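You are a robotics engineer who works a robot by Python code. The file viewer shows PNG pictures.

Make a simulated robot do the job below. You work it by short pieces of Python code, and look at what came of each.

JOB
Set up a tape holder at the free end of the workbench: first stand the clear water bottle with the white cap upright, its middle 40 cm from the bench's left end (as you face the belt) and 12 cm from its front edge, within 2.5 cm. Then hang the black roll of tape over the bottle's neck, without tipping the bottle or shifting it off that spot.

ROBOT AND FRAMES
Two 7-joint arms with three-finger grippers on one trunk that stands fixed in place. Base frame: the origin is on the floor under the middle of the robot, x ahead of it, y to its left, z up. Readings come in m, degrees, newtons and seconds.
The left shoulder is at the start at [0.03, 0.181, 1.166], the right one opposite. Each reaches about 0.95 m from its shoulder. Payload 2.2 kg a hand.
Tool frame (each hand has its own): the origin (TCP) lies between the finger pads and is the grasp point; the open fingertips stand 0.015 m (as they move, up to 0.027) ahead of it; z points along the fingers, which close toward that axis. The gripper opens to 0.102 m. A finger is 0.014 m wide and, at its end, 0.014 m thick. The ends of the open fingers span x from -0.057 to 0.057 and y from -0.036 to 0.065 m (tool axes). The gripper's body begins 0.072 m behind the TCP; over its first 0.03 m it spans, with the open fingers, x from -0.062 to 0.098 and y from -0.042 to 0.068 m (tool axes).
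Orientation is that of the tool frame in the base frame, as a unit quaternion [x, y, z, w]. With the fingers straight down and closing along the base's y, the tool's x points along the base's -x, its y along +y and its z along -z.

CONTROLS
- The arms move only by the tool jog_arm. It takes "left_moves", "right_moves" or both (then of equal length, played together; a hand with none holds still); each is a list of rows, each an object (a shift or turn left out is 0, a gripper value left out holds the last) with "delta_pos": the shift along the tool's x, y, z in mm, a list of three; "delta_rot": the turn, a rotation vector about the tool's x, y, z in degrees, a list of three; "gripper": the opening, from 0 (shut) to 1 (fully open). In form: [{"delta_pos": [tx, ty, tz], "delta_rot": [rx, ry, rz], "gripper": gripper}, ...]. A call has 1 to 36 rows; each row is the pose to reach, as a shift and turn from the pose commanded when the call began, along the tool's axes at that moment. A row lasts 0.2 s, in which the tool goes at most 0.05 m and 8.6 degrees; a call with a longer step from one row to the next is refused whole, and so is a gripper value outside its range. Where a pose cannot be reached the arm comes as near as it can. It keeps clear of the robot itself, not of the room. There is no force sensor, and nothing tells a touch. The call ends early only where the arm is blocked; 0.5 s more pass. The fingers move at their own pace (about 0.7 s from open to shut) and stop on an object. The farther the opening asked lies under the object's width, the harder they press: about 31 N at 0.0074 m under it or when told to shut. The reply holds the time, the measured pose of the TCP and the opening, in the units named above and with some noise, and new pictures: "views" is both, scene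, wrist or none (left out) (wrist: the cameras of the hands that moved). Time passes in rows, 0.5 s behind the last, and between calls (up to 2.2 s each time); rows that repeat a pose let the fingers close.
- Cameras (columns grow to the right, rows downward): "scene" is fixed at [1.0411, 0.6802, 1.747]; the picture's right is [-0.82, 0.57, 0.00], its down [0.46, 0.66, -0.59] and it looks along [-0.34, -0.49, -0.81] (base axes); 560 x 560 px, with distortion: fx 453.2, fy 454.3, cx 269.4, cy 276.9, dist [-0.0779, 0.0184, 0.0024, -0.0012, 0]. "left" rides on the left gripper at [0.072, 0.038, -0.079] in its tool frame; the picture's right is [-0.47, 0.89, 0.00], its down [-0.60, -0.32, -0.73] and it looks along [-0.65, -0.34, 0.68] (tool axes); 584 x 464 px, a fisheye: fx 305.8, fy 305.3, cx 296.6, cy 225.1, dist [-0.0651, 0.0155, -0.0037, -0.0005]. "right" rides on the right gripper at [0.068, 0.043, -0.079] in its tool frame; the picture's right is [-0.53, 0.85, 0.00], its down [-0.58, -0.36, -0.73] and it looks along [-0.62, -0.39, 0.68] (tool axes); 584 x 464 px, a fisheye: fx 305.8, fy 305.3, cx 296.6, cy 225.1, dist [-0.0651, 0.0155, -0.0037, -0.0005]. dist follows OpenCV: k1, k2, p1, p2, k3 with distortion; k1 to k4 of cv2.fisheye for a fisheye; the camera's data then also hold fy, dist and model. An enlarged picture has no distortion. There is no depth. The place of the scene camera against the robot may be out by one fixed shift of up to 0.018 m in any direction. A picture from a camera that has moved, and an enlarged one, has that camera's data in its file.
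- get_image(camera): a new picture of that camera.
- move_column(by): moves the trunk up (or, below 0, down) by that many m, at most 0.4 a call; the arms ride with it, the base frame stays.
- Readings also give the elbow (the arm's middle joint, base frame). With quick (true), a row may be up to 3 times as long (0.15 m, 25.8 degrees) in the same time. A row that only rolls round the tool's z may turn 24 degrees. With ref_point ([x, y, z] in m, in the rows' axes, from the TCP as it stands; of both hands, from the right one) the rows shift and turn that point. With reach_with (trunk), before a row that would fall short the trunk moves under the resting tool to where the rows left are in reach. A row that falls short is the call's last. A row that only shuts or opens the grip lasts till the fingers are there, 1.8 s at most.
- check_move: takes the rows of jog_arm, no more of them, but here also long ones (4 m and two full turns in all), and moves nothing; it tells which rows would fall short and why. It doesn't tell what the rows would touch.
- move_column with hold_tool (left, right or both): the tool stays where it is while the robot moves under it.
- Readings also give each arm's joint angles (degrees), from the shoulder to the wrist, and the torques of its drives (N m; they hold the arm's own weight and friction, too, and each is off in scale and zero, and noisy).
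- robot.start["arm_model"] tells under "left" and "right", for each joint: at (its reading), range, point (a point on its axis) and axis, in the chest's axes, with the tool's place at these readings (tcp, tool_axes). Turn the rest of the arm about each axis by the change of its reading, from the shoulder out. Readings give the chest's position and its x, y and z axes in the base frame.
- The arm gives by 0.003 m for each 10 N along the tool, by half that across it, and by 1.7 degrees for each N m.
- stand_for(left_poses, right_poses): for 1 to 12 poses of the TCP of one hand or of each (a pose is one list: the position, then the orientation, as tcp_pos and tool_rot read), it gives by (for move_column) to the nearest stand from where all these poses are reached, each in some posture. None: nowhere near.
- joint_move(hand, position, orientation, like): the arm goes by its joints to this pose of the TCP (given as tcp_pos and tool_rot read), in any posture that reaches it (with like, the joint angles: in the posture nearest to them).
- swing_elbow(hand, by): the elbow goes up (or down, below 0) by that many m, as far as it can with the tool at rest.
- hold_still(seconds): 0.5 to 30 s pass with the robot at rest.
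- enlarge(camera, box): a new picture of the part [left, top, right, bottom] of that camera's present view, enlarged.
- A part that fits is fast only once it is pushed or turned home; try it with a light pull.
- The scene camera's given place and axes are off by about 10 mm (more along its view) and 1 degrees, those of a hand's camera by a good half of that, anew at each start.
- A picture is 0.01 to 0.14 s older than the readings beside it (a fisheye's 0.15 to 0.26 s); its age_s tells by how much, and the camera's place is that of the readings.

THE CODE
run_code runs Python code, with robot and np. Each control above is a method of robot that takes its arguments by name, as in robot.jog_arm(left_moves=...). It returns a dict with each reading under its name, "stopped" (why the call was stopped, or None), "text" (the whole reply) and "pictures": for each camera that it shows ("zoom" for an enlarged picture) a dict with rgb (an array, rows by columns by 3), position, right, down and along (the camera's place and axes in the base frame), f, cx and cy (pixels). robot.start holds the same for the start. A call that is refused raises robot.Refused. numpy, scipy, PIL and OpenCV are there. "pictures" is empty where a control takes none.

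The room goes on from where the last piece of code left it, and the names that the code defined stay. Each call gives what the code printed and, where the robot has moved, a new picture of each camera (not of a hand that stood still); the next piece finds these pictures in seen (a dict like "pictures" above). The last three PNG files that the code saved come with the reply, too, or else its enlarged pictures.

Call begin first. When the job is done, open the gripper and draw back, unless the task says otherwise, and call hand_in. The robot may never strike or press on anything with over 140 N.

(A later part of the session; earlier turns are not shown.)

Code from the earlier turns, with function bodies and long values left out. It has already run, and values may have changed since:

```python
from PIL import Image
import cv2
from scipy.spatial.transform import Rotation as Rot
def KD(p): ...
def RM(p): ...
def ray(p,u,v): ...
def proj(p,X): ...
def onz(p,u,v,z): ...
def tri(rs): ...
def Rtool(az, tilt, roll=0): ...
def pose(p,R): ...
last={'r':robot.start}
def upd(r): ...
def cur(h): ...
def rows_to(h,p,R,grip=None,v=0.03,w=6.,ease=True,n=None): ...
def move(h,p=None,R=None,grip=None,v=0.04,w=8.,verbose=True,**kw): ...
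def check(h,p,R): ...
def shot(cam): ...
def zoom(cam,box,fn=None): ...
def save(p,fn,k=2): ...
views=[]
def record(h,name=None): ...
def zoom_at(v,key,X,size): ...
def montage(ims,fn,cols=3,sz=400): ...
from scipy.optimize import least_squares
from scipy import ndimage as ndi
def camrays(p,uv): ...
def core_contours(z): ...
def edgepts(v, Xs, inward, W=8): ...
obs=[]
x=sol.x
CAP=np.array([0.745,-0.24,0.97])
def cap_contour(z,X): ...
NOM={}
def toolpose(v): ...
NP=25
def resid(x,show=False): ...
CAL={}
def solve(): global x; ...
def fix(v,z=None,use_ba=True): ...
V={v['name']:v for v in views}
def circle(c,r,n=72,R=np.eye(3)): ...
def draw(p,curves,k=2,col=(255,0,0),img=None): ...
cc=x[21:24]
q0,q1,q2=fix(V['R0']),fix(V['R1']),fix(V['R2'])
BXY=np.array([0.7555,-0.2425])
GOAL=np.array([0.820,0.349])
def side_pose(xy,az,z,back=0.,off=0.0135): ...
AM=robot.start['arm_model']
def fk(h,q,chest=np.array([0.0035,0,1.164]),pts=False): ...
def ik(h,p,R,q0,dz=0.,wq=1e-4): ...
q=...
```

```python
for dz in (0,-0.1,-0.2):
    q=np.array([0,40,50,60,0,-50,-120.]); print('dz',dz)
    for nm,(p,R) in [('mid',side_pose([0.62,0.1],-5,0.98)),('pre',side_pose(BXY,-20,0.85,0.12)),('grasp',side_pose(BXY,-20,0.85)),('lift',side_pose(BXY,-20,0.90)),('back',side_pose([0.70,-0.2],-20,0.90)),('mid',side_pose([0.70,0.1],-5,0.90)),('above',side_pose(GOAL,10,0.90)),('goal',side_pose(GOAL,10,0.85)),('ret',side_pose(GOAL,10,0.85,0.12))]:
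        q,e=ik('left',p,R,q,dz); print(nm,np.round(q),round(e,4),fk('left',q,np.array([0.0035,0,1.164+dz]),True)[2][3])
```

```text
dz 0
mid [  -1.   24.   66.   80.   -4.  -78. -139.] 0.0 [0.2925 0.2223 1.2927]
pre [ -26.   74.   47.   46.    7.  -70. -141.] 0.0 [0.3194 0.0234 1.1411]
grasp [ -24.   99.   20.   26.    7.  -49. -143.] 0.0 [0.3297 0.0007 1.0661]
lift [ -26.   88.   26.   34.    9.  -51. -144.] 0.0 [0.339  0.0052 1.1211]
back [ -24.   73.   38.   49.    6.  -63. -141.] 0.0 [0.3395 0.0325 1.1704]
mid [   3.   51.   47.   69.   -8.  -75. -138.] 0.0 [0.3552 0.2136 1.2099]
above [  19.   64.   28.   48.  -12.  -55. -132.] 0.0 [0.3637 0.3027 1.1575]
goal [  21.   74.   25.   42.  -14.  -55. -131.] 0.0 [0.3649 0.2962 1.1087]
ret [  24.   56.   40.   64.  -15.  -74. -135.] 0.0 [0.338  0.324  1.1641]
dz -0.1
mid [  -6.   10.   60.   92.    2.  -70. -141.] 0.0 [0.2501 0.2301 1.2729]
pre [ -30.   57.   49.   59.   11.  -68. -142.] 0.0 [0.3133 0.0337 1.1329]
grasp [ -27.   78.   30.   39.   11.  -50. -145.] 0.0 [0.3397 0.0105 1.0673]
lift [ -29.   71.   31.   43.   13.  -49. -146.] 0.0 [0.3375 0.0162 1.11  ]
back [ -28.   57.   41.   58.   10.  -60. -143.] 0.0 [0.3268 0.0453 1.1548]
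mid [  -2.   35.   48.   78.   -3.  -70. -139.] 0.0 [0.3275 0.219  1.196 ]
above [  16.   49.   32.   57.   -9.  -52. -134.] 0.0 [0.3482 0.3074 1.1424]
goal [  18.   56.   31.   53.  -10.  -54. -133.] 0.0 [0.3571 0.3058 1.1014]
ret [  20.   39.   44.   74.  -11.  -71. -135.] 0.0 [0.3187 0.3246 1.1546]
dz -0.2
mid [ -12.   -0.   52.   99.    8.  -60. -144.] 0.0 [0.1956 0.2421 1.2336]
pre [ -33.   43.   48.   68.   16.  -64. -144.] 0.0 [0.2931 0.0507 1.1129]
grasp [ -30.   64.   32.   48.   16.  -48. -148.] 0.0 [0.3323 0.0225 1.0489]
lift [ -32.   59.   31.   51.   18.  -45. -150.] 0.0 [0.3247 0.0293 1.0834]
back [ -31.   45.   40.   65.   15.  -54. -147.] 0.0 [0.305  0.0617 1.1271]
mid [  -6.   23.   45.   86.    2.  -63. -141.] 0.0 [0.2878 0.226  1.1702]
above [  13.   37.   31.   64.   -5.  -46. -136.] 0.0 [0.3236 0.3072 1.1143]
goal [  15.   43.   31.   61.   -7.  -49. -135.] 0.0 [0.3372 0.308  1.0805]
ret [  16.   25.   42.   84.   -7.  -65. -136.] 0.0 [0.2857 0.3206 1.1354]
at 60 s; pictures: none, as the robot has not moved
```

```python
move('right',[0.55,-0.50,1.20],Rtool(-10,10,-70))
move('left',[0.58,0.25,1.15],Rtool(0,10,60))
p,R=side_pose([0.62,0.15],-5,1.1)
q,e=ik('left',p,R,np.array([-1,15,60,85,0,-70,-139.])); print(q,e)
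r=upd(robot.joint_move(hand='left',position=list(map(float,p)),orientation=list(map(float,Rot.from_matrix(R).as_quat())),like=list(map(float,q)))); print(r['text'])
r=upd(robot.move_column(by=-0.1)); print(r['text'])
```

```text
right at [ 0.5499 -0.4997  1.2017] err mm [-0.1  0.3  1.7] rot [-0.1  0.1  0.1] open 0.0995 stop None
left at [0.5795 0.2499 1.1493] err mm [-0.5 -0.1 -0.7] rot [ 0.2  0.1 -0.1] open 0.1003 stop None
[  -0.1136    4.3619   58.8016   95.1099   -4.9971  -66.6343 -138.1102] 1.048835751678105e-05
time: 70.6
left_tcp_pos: [0.6187, 0.1357, 1.0998]
left_tool_rot: [0.629, 0.326, 0.594, 0.38]
left_opening: 0.1003
left_joint angles: [-0.1, 2.2, 61.1, 94.3, -5.1, -65.8, -138.0]
left_joint torques: [-6.41, -12.99, -12.6, -6.26, -0.46, -1.57, 0.17]
left_elbow: [0.2199, 0.2612, 1.3926]
right_tcp_pos: [0.5503, -0.5026, 1.201]
right_tool_rot: [-0.497, 0.863, -0.056, 0.066]
right_opening: 0.0995
right_joint angles: [23.0, 21.1, 0.5, 71.5, -16.8, 69.4, -81.2]
right_joint torques: [-7.18, -18.08, -15.46, -6.47, 0.27, -0.4, -0.1]
right_elbow: [0.1876, -0.3587, 1.4584]
trunk travel left (down, up): [-0.25, 0.29]
chest position: [0.0035, -0.0006, 1.1656]
chest axes: [[1.0, 0.0, -0.0029], [0.0, 1.0, 0.0009], [0.0029, -0.0009, 1.0]]
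time: 72.6
left_tcp_pos: [0.6195, 0.1372, 1.0007]
left_tool_rot: [0.628, 0.326, 0.595, 0.38]
left_opening: 0.1003
left_joint angles: [-0.1, 3.6, 58.9, 95.8, -5.1, -66.6, -138.0]
left_joint torques: [-5.54, -13.24, -13.12, -6.68, -0.49, -1.46, 0.15]
left_elbow: [0.2267, 0.2639, 1.2912]
right_tcp_pos: [0.5493, -0.5009, 1.1017]
right_tool_rot: [-0.497, 0.863, -0.057, 0.066]
right_opening: 0.0995
right_joint angles: [23.0, 21.9, -1.3, 72.6, -16.8, 69.3, -81.1]
right_joint torques: [-6.43, -18.22, -14.65, -6.15, 0.21, -0.42, 0.0]
right_elbow: [0.1865, -0.3604, 1.3593]
trunk travel left (down, up): [-0.15, 0.39]
chest position: [0.0029, -0.0005, 1.0648]
chest axes: [[1.0, 0.0, -0.0029], [0.0, 1.0, 0.001], [0.0029, -0.001, 1.0]]
at 73 s; pictures: scene, right, left
```

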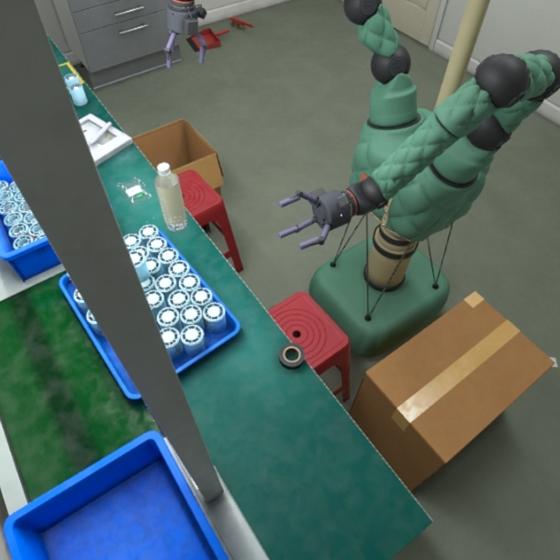

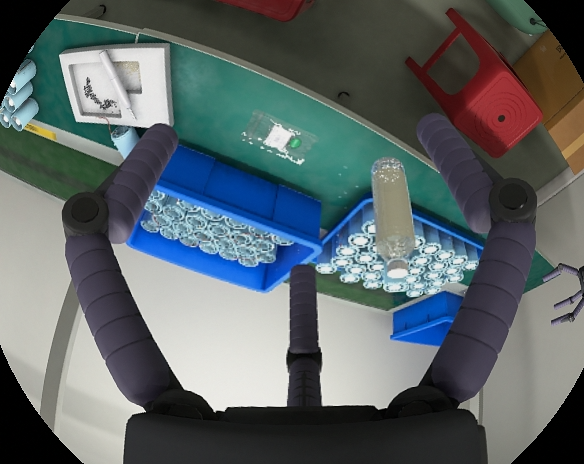

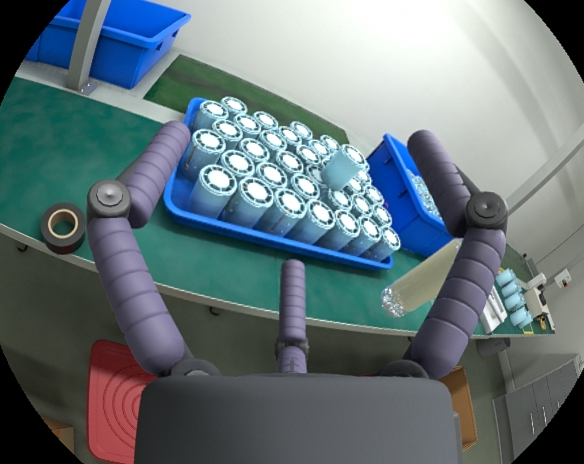

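```python
TAPE=np.array([0.7254,0.2996,0.7634]); CAP=np.array([0.7555,-0.2425,0.969])
def add_obs(v,tape=True,cap=False):
    o={'v':v}
    o['front']=edgepts(v,[np.array([0.702,y,0.745]) for y in np.arange(-0.6,0.72,0.015) if abs(y-0.3)>0.06],[1,0,0],W=10)
    o['fr']=camrays(v,o['front']) if len(o['front']) else np.zeros((0,3)); o['er']=np.zeros((0,3))
    if tape and 'tape' in v['z']:
        co,ci=core_contours(v['z']['tape']); o['co']=camrays(v['z']['tape'],co[::max(1,len(co)//30)]); o['ci']=camrays(v['z']['tape'],ci[::max(1,len(ci)//30)])
    if cap:
        c=cap_contour(v['z']['cap'],CAP); o['cap']=camrays(v['z']['cap'],c[::max(1,len(c)//30)])
    obs.append(o); V[v['name']]=v
new=[]
for i,(p,R) in enumerate([([0.66,0.27,0.93],Rtool(5,90,120)),([0.66,0.30,0.90],Rtool(5,70,150))]):
    move('left',p,R); v=record('left',f'H{i}'); zoom_at(v,'tape',TAPE,0.12); new.append(v)
move('left',*side_pose([0.62,0.0],-10,0.95))
move('left',*side_pose(BXY,-20,0.95,0.15)); v=record('left','H2'); zoom_at(v,'cap',CAP,0.07); new.append(v)
montage([v['rgb'] for v in new]+[z['rgb'] for v in new for z in v['z'].values()],'a.png',3,500)
```

```text
left at [0.6585 0.2701 0.93  ] err mm [-1.5  0.1  0. ] rot [-0.1 -0.2 -0.2] open 0.1003 stop None
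left at [0.6604 0.2984 0.899 ] err mm [ 0.4 -1.6 -1. ] rot [0.  0.2 0.3] open 0.1003 stop None
left at [ 0.6168 -0.0126  0.9483] err mm [-0.9  0.7 -1.7] rot [-0.  -0.1 -0.2] open 0.1003 stop None
left at [ 0.6098 -0.2045  0.9525] err mm [-0.1 -0.6  2.5] rot [ 0.4 -0.   0.3] open 0.1003 stop None
at 83 s; pictures: scene, left, a.png
```

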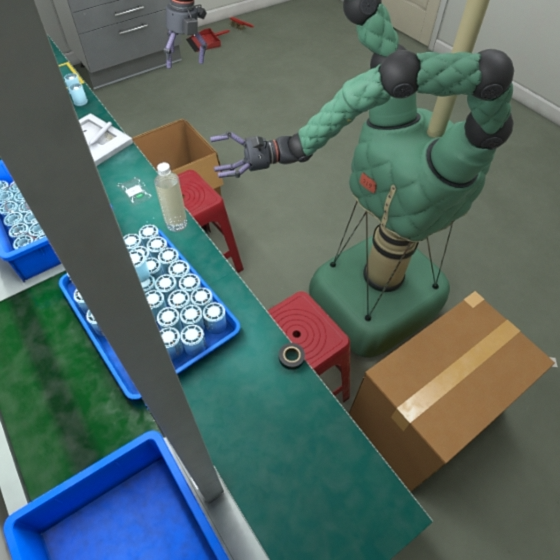

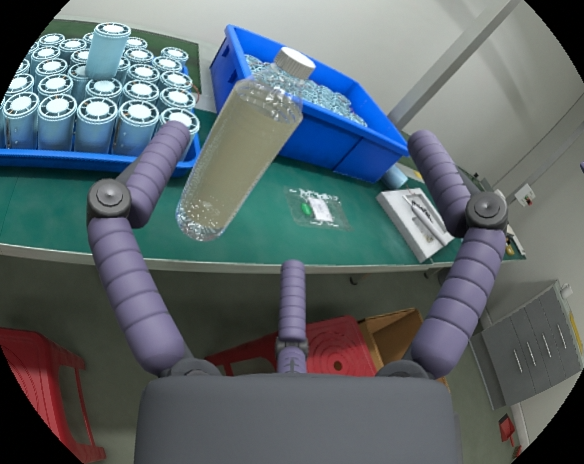

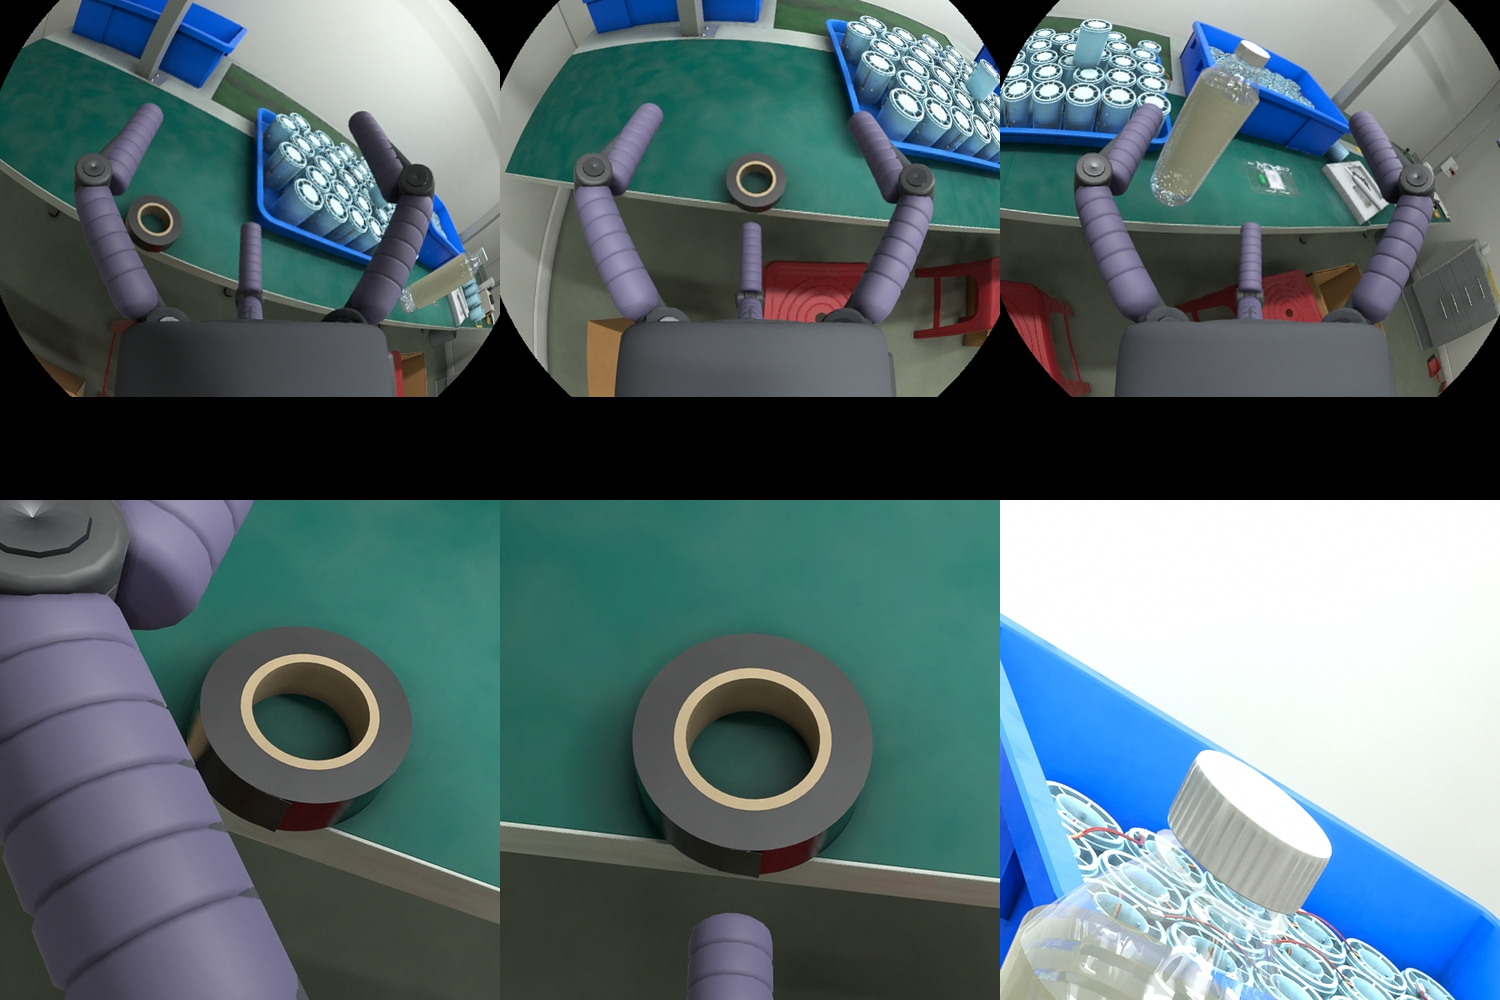

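```python
for v in new: add_obs(v)
solve()
TAPE=x[12:15].copy(); CAP=x[21:24].copy(); ZB=x[19]
q=fix(V['H2'],V['H2']['z']['cap']); i1=draw(q,[circle(CAP,0.0151),circle(CAP-[0,0,0.013],0.016)],k=1.3)
q=fix(V['H1'],V['H1']['z']['tape']); i2=draw(q,[circle(TAPE,0.031),circle(TAPE-[0,0,0.019],0.031),circle(TAPE-[0,0,0.019],0.0174)],k=1.3)
montage([i1,i2],'a.png',2,759)
move('right',[0.60,-0.36,1.08],Rtool(0,5,-122))
v=record('right','R4'); V['R4']=v; z=zoom_at(v,'grip',cur('left')[0]-0.03*cur('left')[1][:,2],0.2)
save(v,'b.png'); save(z,'c.png')
```

```text
L0 fr [0.14 0.88]; L0 er [0.03 0.24]; L1 fr [0.14 1.04]; L1 er [-0.1   0.28]; L2 fr [0.02 0.25]; L2 er [0.15 0.98]; L3 fr [0.   0.28]; L3 er [-0.02  0.66]; L4 fr [0.04 0.36]; L4 er [0.02 0.2 ]; L5 fr [-0.4   0.48]; L5 co [-0.23  0.27]; L5 ci [0.15 0.37]; L6 fr [-0.13  0.33]; L6 co [0.18 0.28]; L6 ci [-0.11  0.22]; L7 fr [-0.41  0.32]; L7 co [-0.36  0.29]; L7 ci [0.18 0.34]; L8 fr [0.59 1.35]; L8 er [0.12 0.53]; L8 co [0.1  0.28]; L8 ci [-0.14  0.27]; R0 fr [0.03 0.24]; R0 cap [-0.12  0.24]; R1 fr [-0.   0.3]; R1 cap [0.08 0.28]; R2 fr [0.04 0.24]; R2 cap [0.06 0.34]; R3 fr [-0.01  0.3 ]; H0 fr [0.05 0.22]; H0 co [0.14 0.28]; H0 ci [-0.07  0.32]; H1 fr [0.58 0.17]; H1 co [0.17 0.26]; H1 ci [-0.    0.27]; H2 fr [0.01 0.29]; 
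L [ 0.0066  0.0032 -0.0097] [-0.3225 -0.0857 -0.1643] R [ 0.0013 -0.0023 -0.001 ] [-0.4886  0.3337  0.2348] 
tape [0.7251 0.2993 0.7681 0.0203 0.0176] edge x0,slope,z,y0 [ 0.7017 -0.0004  0.7493  0.7485] cap [ 0.7547 -0.243   0.9727  0.0149]
sd [0.0007 0.0009 0.001  0.0016 0.0019 0.0014 0.0021 0.0011 0.0043 0.0044
 0.0024 0.002  0.0006 0.0004 0.001  0.0001 0.0001 0.0006 0.0013 0.0011
 0.0013 0.0008 0.0007 0.0034 0.0002]
right at [ 0.6011 -0.3609  1.0807] err mm [ 1.1 -0.9  0.7] rot [-0.1  0.3  0.2] open 0.0995 stop None
at 86 s; pictures: scene, right, a.png, b.png, c.png
```

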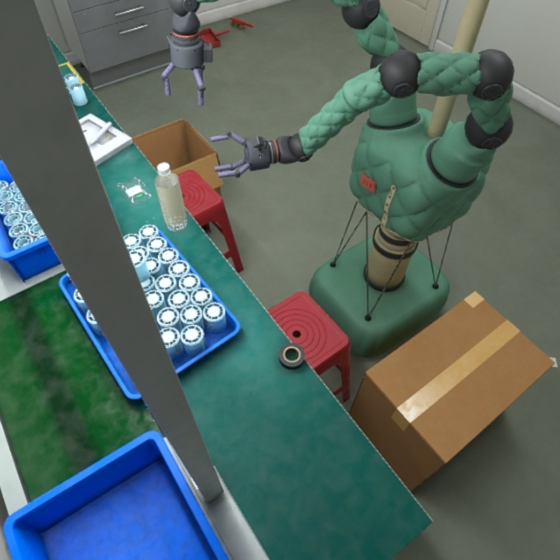

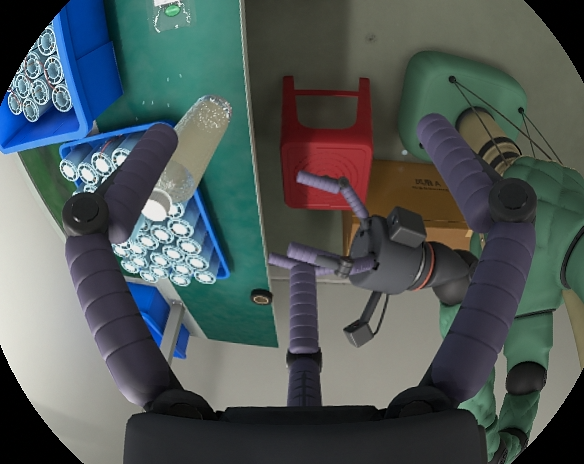

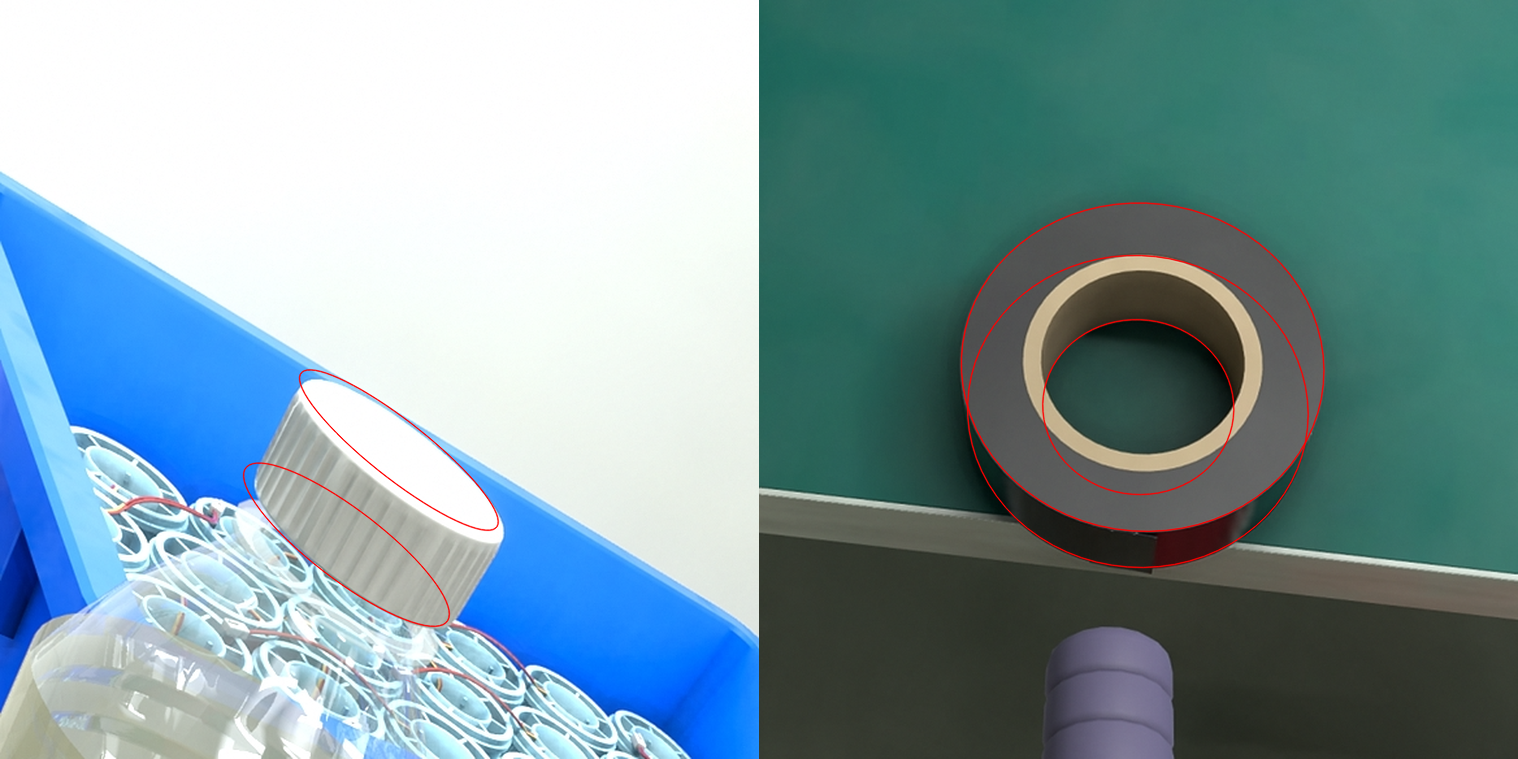

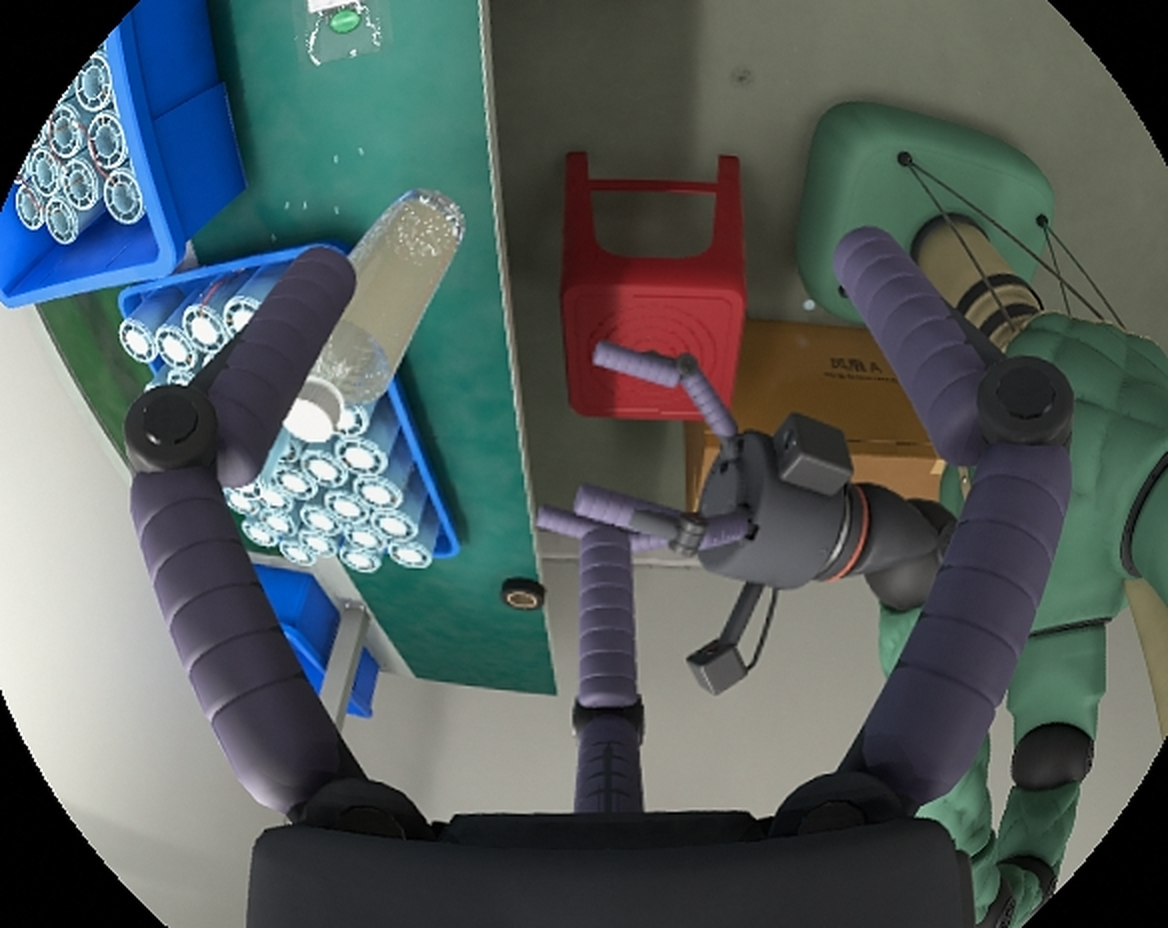

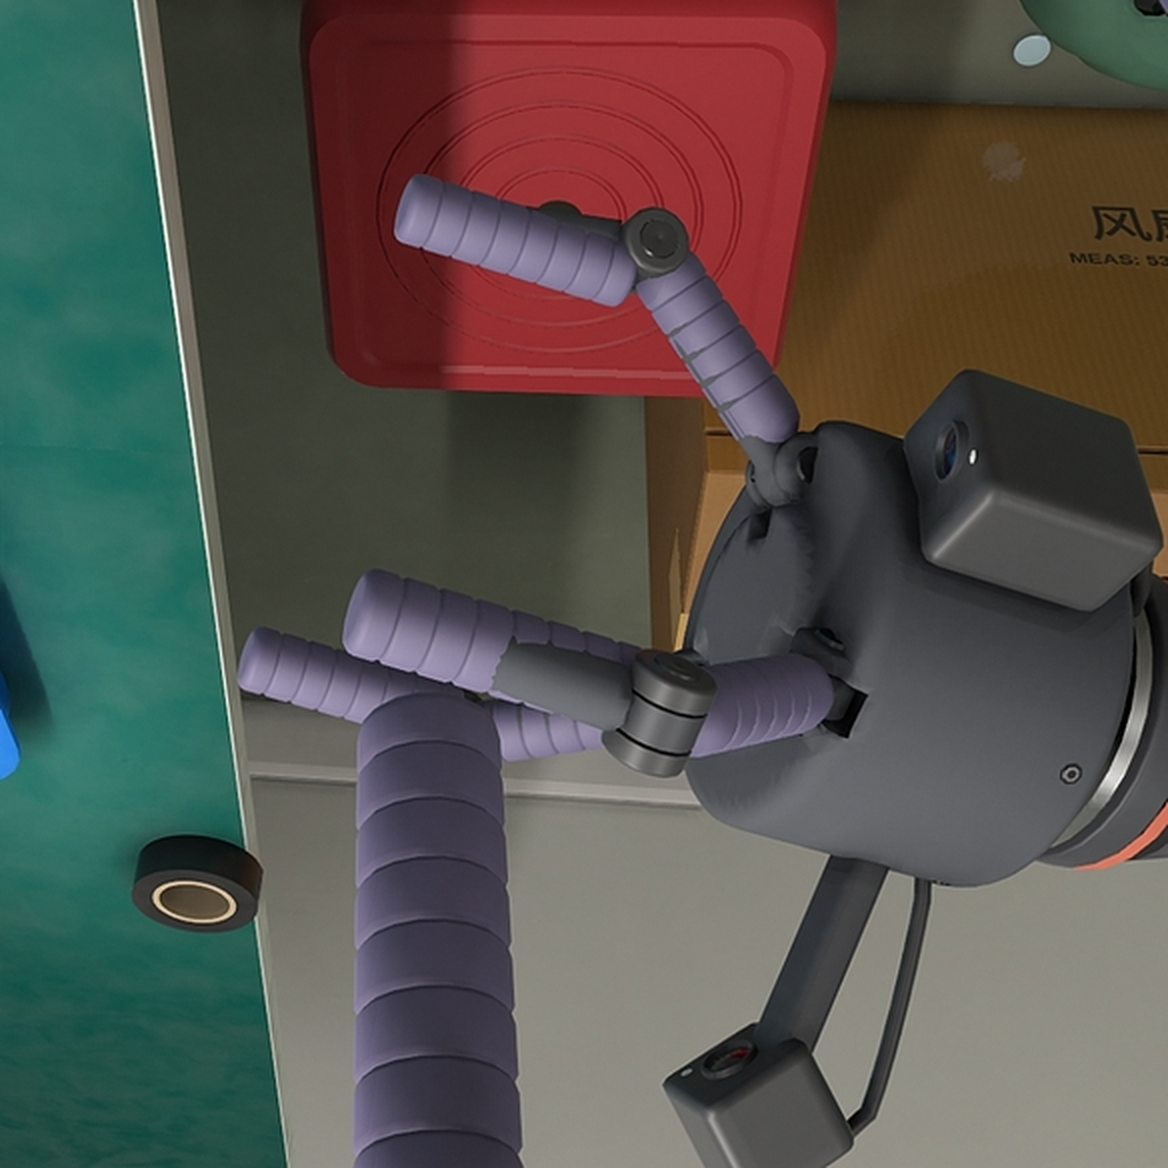

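```python
move('right',[0.66,-0.42,1.10],Rtool(0,5,-100))
BXY=np.array([0.7548,-0.2435])
move('left',*side_pose(BXY,-20,0.855,0.15))
move('left',*side_pose(BXY,-20,0.855,0.08))
def finger_curves(q,opening=None):
    op=q['open'] if opening is None else opening
    rho=op/2+0.007; cs=[]; tip=0.015 if op>0.098 else 0.022
    for a in(-30,90,210):
        c=np.array([rho*np.cos(np.radians(a)),rho*np.sin(np.radians(a)),0])
        for zz in(tip-0.002,0,-0.025): cs.append(circle(q['P']+q['R']@(c+[0,0,zz]),0.007,24,q['R']))
    return cs
def bottle_curves(xy,zb=0.75):
    return [circle([xy[0],xy[1],zb+z],r) for z,r in((0.01,0.0325),(0.06,0.0325),(0.105,0.0325),(0.15,0.0325),(0.17,0.0325),(0.21,0.016),(0.223,0.015))]
v=record('left','B0'); V['B0']=v; q=fix(v)
im=draw(q,bottle_curves(BXY)); im=draw(q,finger_curves(q),col=(255,255,0),img=im); Image.fromarray(im).save('a.png')
z=zoom_at(v,'b',np.r_[BXY,0.85],0.13); qz=fix(v,z); im=draw(qz,bottle_curves(BXY)); Image.fromarray(im).save('b.png')
```

```text
right at [ 0.6597 -0.4194  1.1007] err mm [-0.3  0.6  0.7] rot [-0.1  0.   0.1] open 0.0995 stop None
left at [ 0.6088 -0.2065  0.856 ] err mm [-0.4 -1.6  1. ] rot [-0.4 -0.1  0.2] open 0.1003 stop None
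left at [ 0.6766 -0.2271  0.853 ] err mm [ 1.6  1.7 -2. ] rot [ 0.5 -0.  -0.3] open 0.1003 stop None
at 91 s; pictures: scene, right, left, a.png, b.png
```

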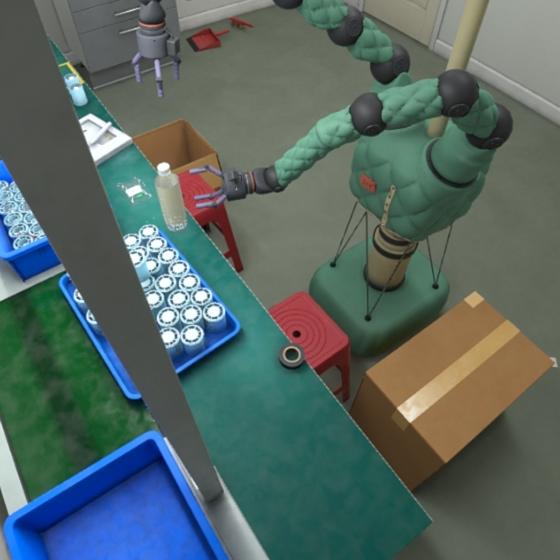

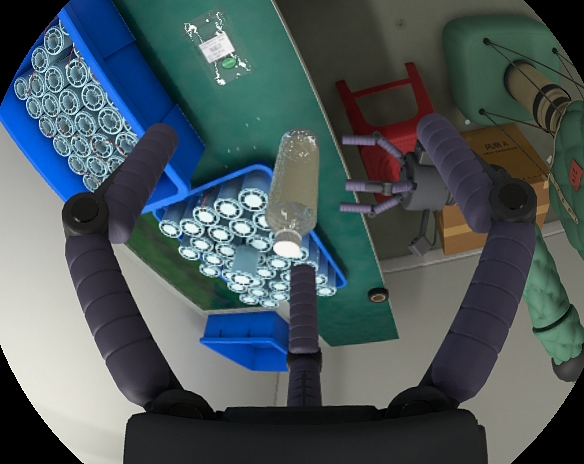

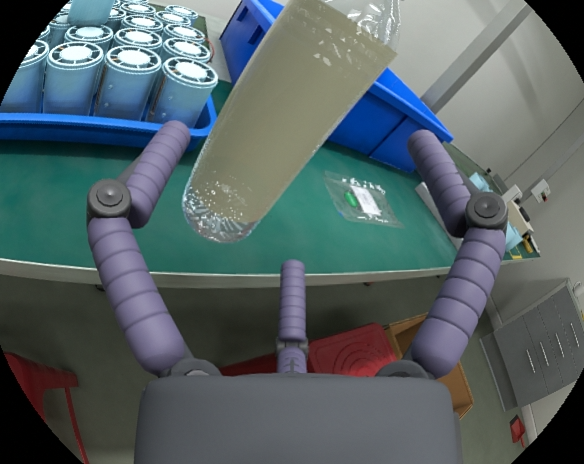

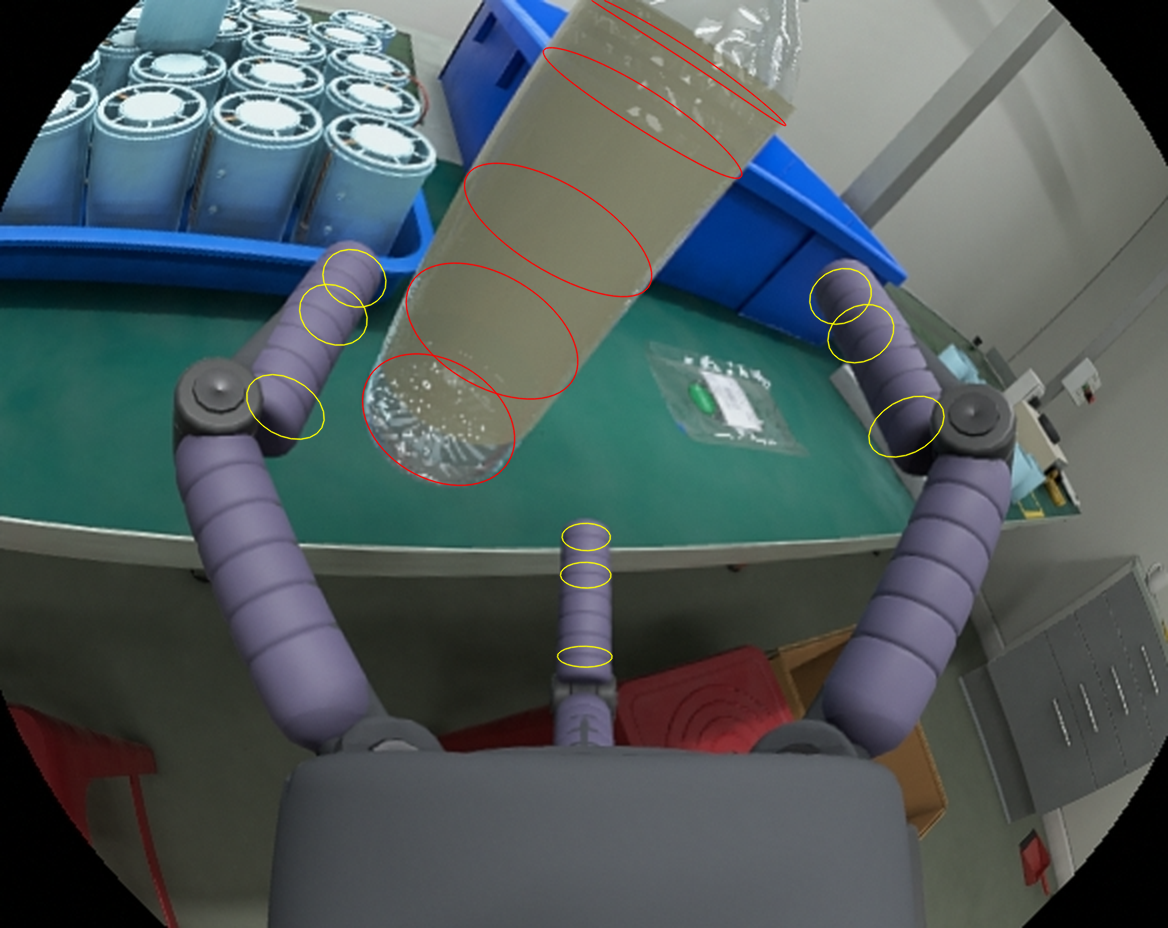

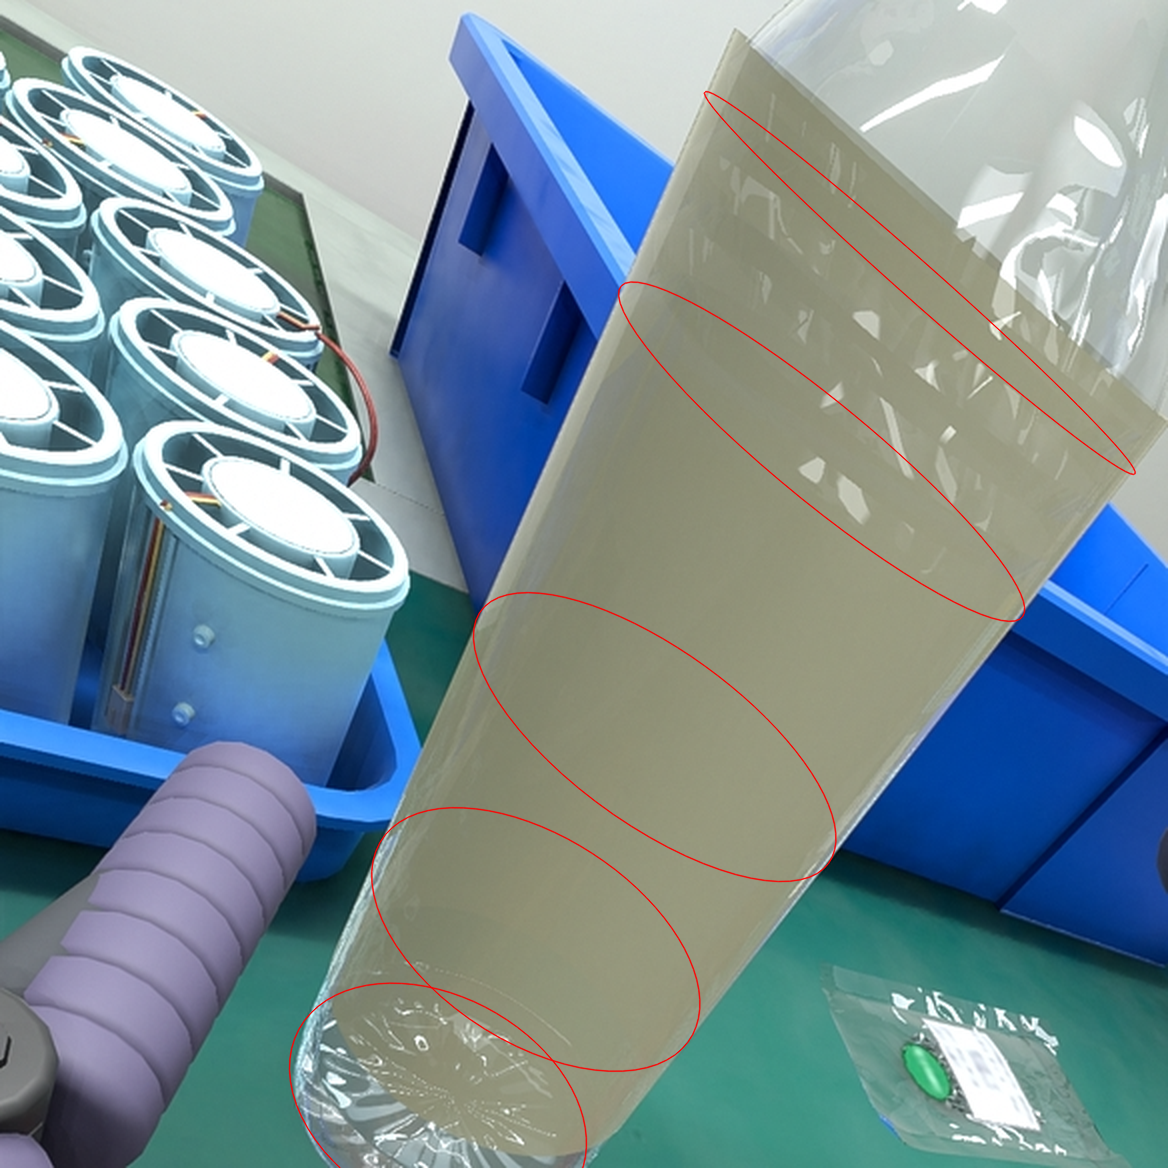

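```python
def jog_base(h,dp,R=None,rv=None,grip=None,v=0.02,w=5.,hold=0,n=None,**kw):
    # relative move (base axes) from the commanded pose
    if R is None: R=cur(h)[1]
    d=R.T@np.array(dp,float)*1000; r_=np.zeros(3) if rv is None else R.T@np.array(rv,float)
    if n is None: n=int(max(2,np.ceil(1.5*np.linalg.norm(d)/1000/v),np.ceil(1.5*np.linalg.norm(r_)/w)))
    rows=[]
    for i in range(1,n+1):
        s=i/n; s=s*s*(3-2*s); row={'delta_pos':[float(a) for a in d*s],'delta_rot':[float(a) for a in r_*s]}
        if grip is not None: row['gripper']=float(grip)
        rows.append(row)
    rows+=[rows[-1]]*hold
    r=upd(robot.jog_arm(**{h+'_moves':rows},**kw))
    print(h,r[h+'_tcp_pos'],'open',r[h+'_opening'],'stop',r['stopped'],'tq',r[h+'_joint torques'])
    return r
pt,Rt=side_pose(BXY,-20,0.855,0.035,0.0140)
print('rot err',Rot.from_matrix(Rt@q['R'].T).as_rotvec(degrees=True),'d',pt-q['P'])
jog_base('left',pt-q['P'],q['R'],rv=Rot.from_matrix(Rt@q['R'].T).as_rotvec(degrees=True),v=0.012)
v=record('left','B1'); V['B1']=v; q=fix(v)
im=draw(q,bottle_curves(BXY)); im=draw(q,finger_curves(q),col=(255,255,0),img=im); Image.fromarray(im).save('a.png')
f=Rt[:,2]; l=np.array([-f[1],f[0],0]); d=np.r_[BXY,0.855]-q['P']; print('fwd',d@f,'lat',d@l,'z',d[2],Rot.from_matrix(Rt@q['R'].T).as_rotvec(degrees=True))
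```

```text
rot err [-0.4487 -0.0844  0.1662] d [ 0.0417 -0.0168  0.0016]
left [0.7165, -0.2462, 0.8557] open 0.1003 stop None tq [-9.2, -22.55, -15.54, -9.01, -0.55, -1.33, 0.19]
fwd 0.035578709237555683 lat 0.014967626540076833 z -0.0005003683780704371 [0.2523 0.1913 0.2924]
at 94 s; pictures: scene, left, a.png
```

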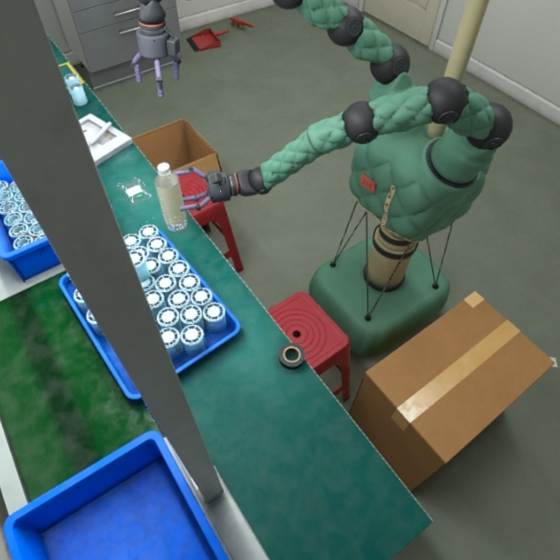

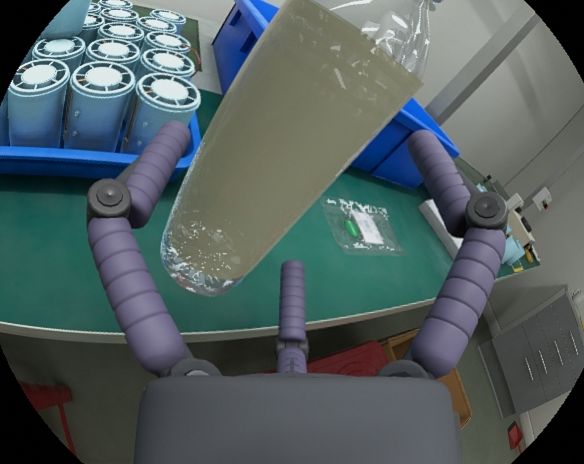

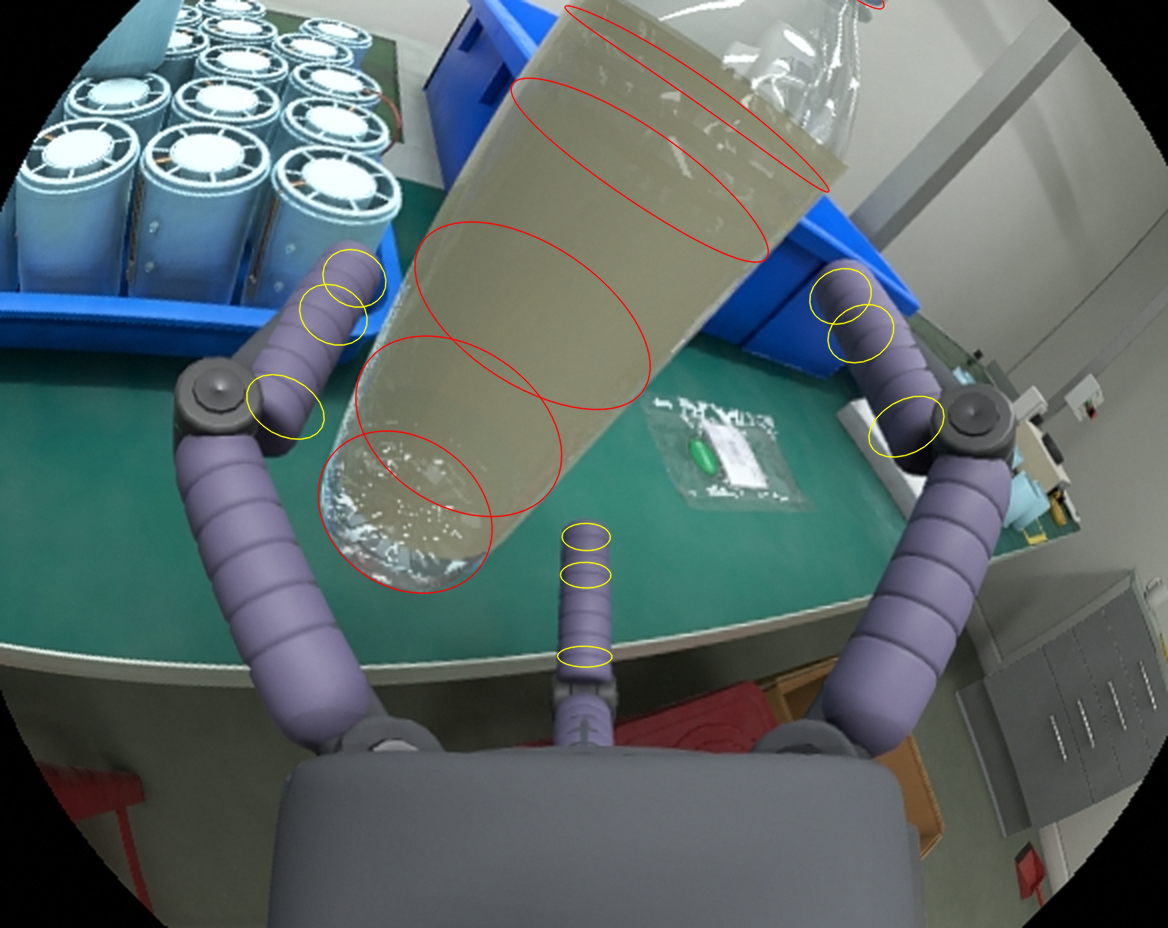

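```python
jog_base('left',0.038*f+0.0005*l,q['R'],v=0.007)
v=record('left','B2'); V['B2']=v; q=fix(v)
im=draw(q,bottle_curves(BXY)); im=draw(q,finger_curves(q),col=(255,255,0),img=im); Image.fromarray(im).save('a.png')
d=np.r_[BXY,0.855]-q['P']; print('fwd',d@f,'lat',d@l,'z',d[2],Rot.from_matrix(Rt@q['R'].T).as_rotvec(degrees=True))
v=record('right','R5'); z=zoom_at(v,'b',np.r_[BXY,0.86],0.24); qz=fix(v,z); Image.fromarray(draw(qz,bottle_curves(BXY))).save('b.png')
```

```text
left [0.7532, -0.2576, 0.8556] open 0.1003 stop None tq [-8.96, -24.54, -16.16, -9.26, -0.52, -1.14, 0.18]
fwd -0.0029063842142361563 lat 0.0144593203068183 z 2.5160654006262106e-05 [0.2985 0.1858 0.3069]
at 97 s; pictures: scene, left, a.png, b.png
```

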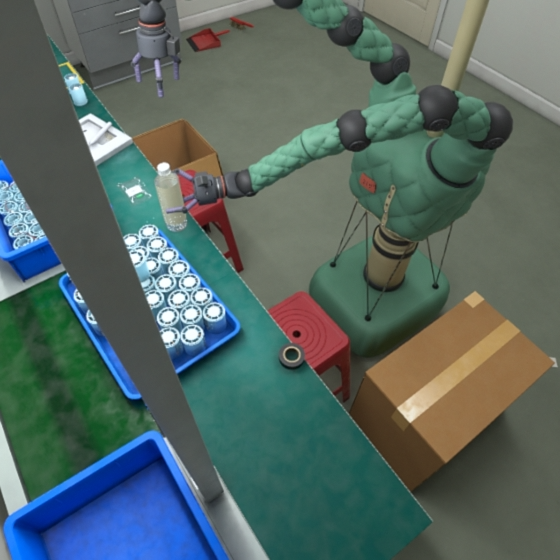

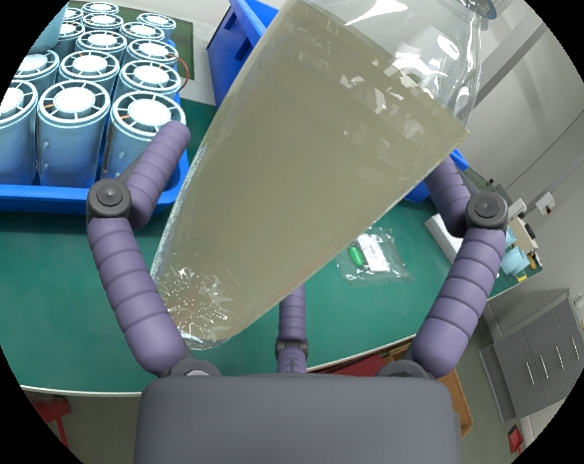

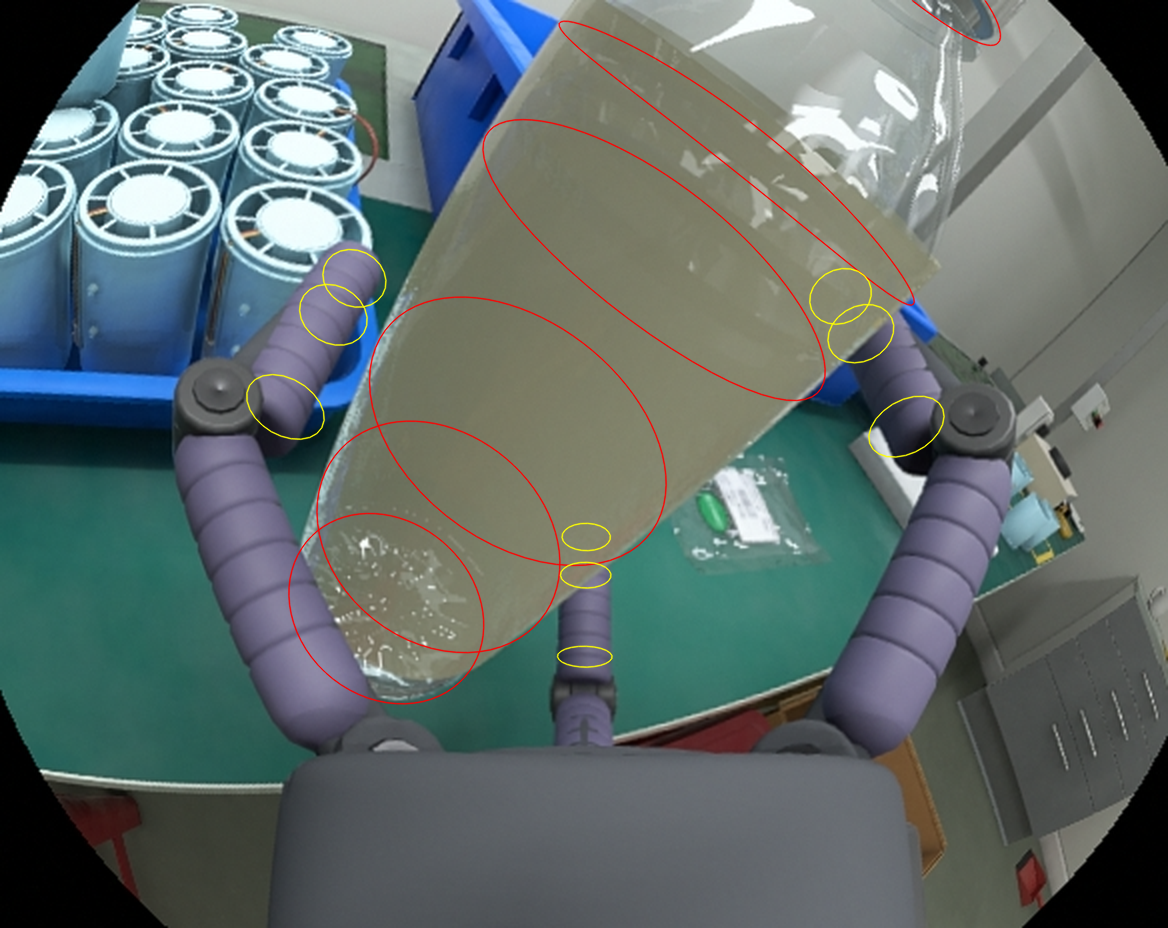

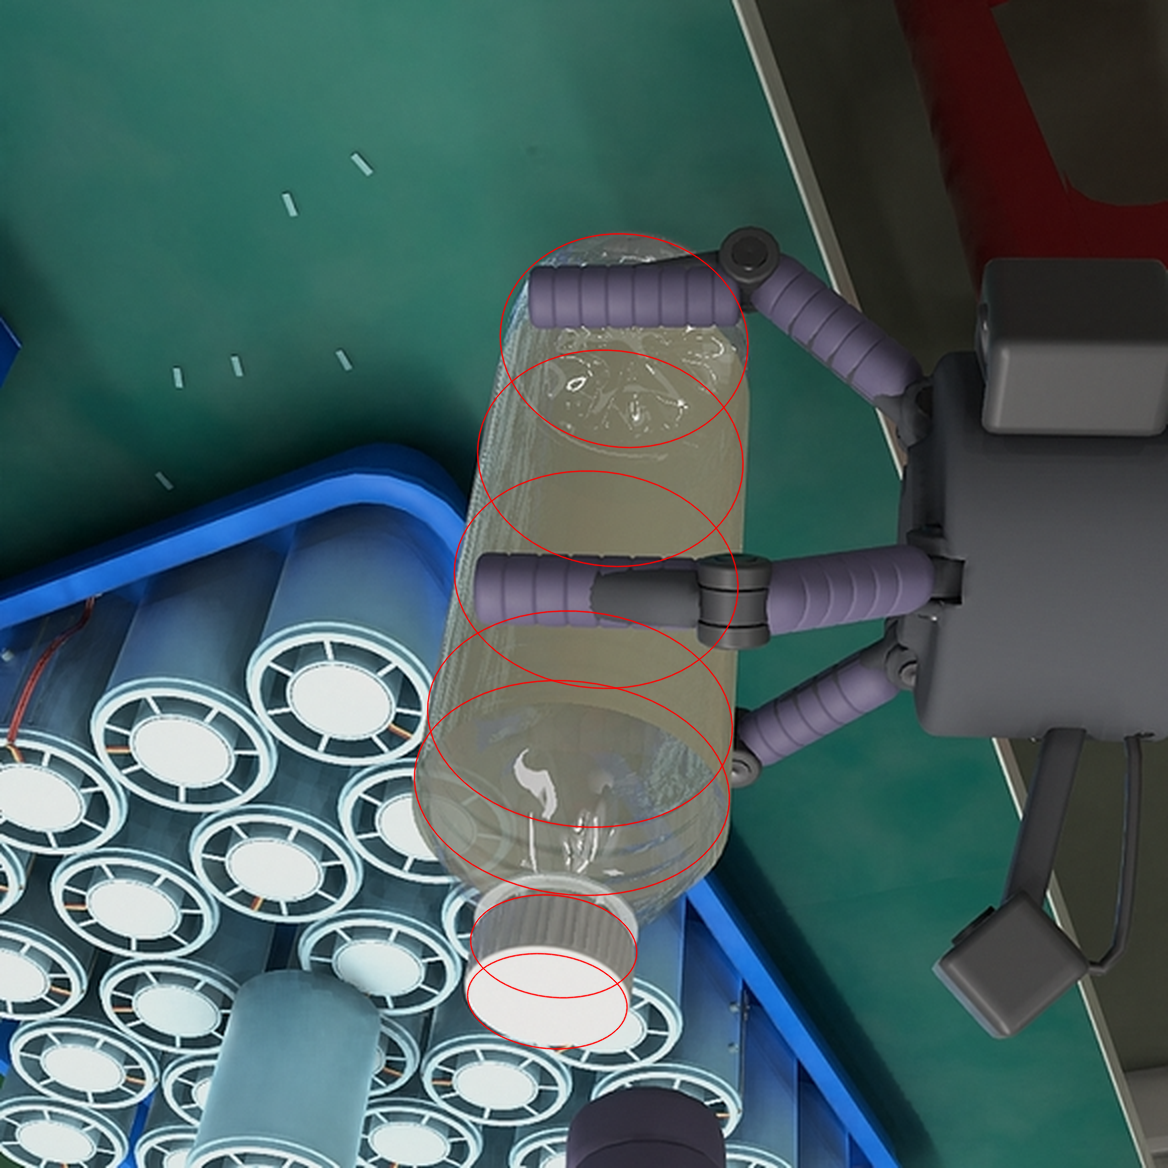

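```python
def grip(h,vals):
    r=upd(robot.jog_arm(**{h+'_moves':[{'gripper':float(g)} for g in vals]})); print('open',r[h+'_opening'],r['stopped'],r[h+'_joint torques']); return r
jog_base('left',0.0008*l,q['R'])
grip('left',[0.94,0.94,0.90,0.90,0.86,0.86,0.82,0.82,0.78,0.78,0.78])
v=record('left','B3'); V['B3']=v; q=fix(v); qg=q
print(q['P'],v['open'])
im=draw(q,bottle_curves(BXY)); Image.fromarray(im).save('a.png')
jog_base('left',[0,0,0.02],q['R'],v=0.006)
v=record('left','B4'); V['B4']=v; q=fix(v); print(q['P'],v['open'],Rot.from_matrix(q['R']@qg['R'].T).as_rotvec(degrees=True))
im=draw(dict(qg,rgb=v['rgb']),bottle_curves(BXY)); Image.fromarray(im).save('b.png')
```

```text
left [0.7537, -0.2572, 0.8552] open 0.1003 stop None tq [-8.37, -24.96, -16.42, -9.58, -0.56, -1.22, 0.25]
open 0.0786 None [-8.88, -24.5, -15.85, -8.68, -0.51, -1.29, 0.24]
[ 0.753  -0.2567  0.8567] 0.0786
left [0.7547, -0.2571, 0.8766] open 0.0791 stop None tq [-9.66, -24.6, -16.87, -9.62, -0.49, -1.45, 0.12]
[ 0.7539 -0.2571  0.8761] 0.0791 [-0.0399 -0.0331  0.1525]
at 105 s; pictures: scene, left, a.png, b.png
```

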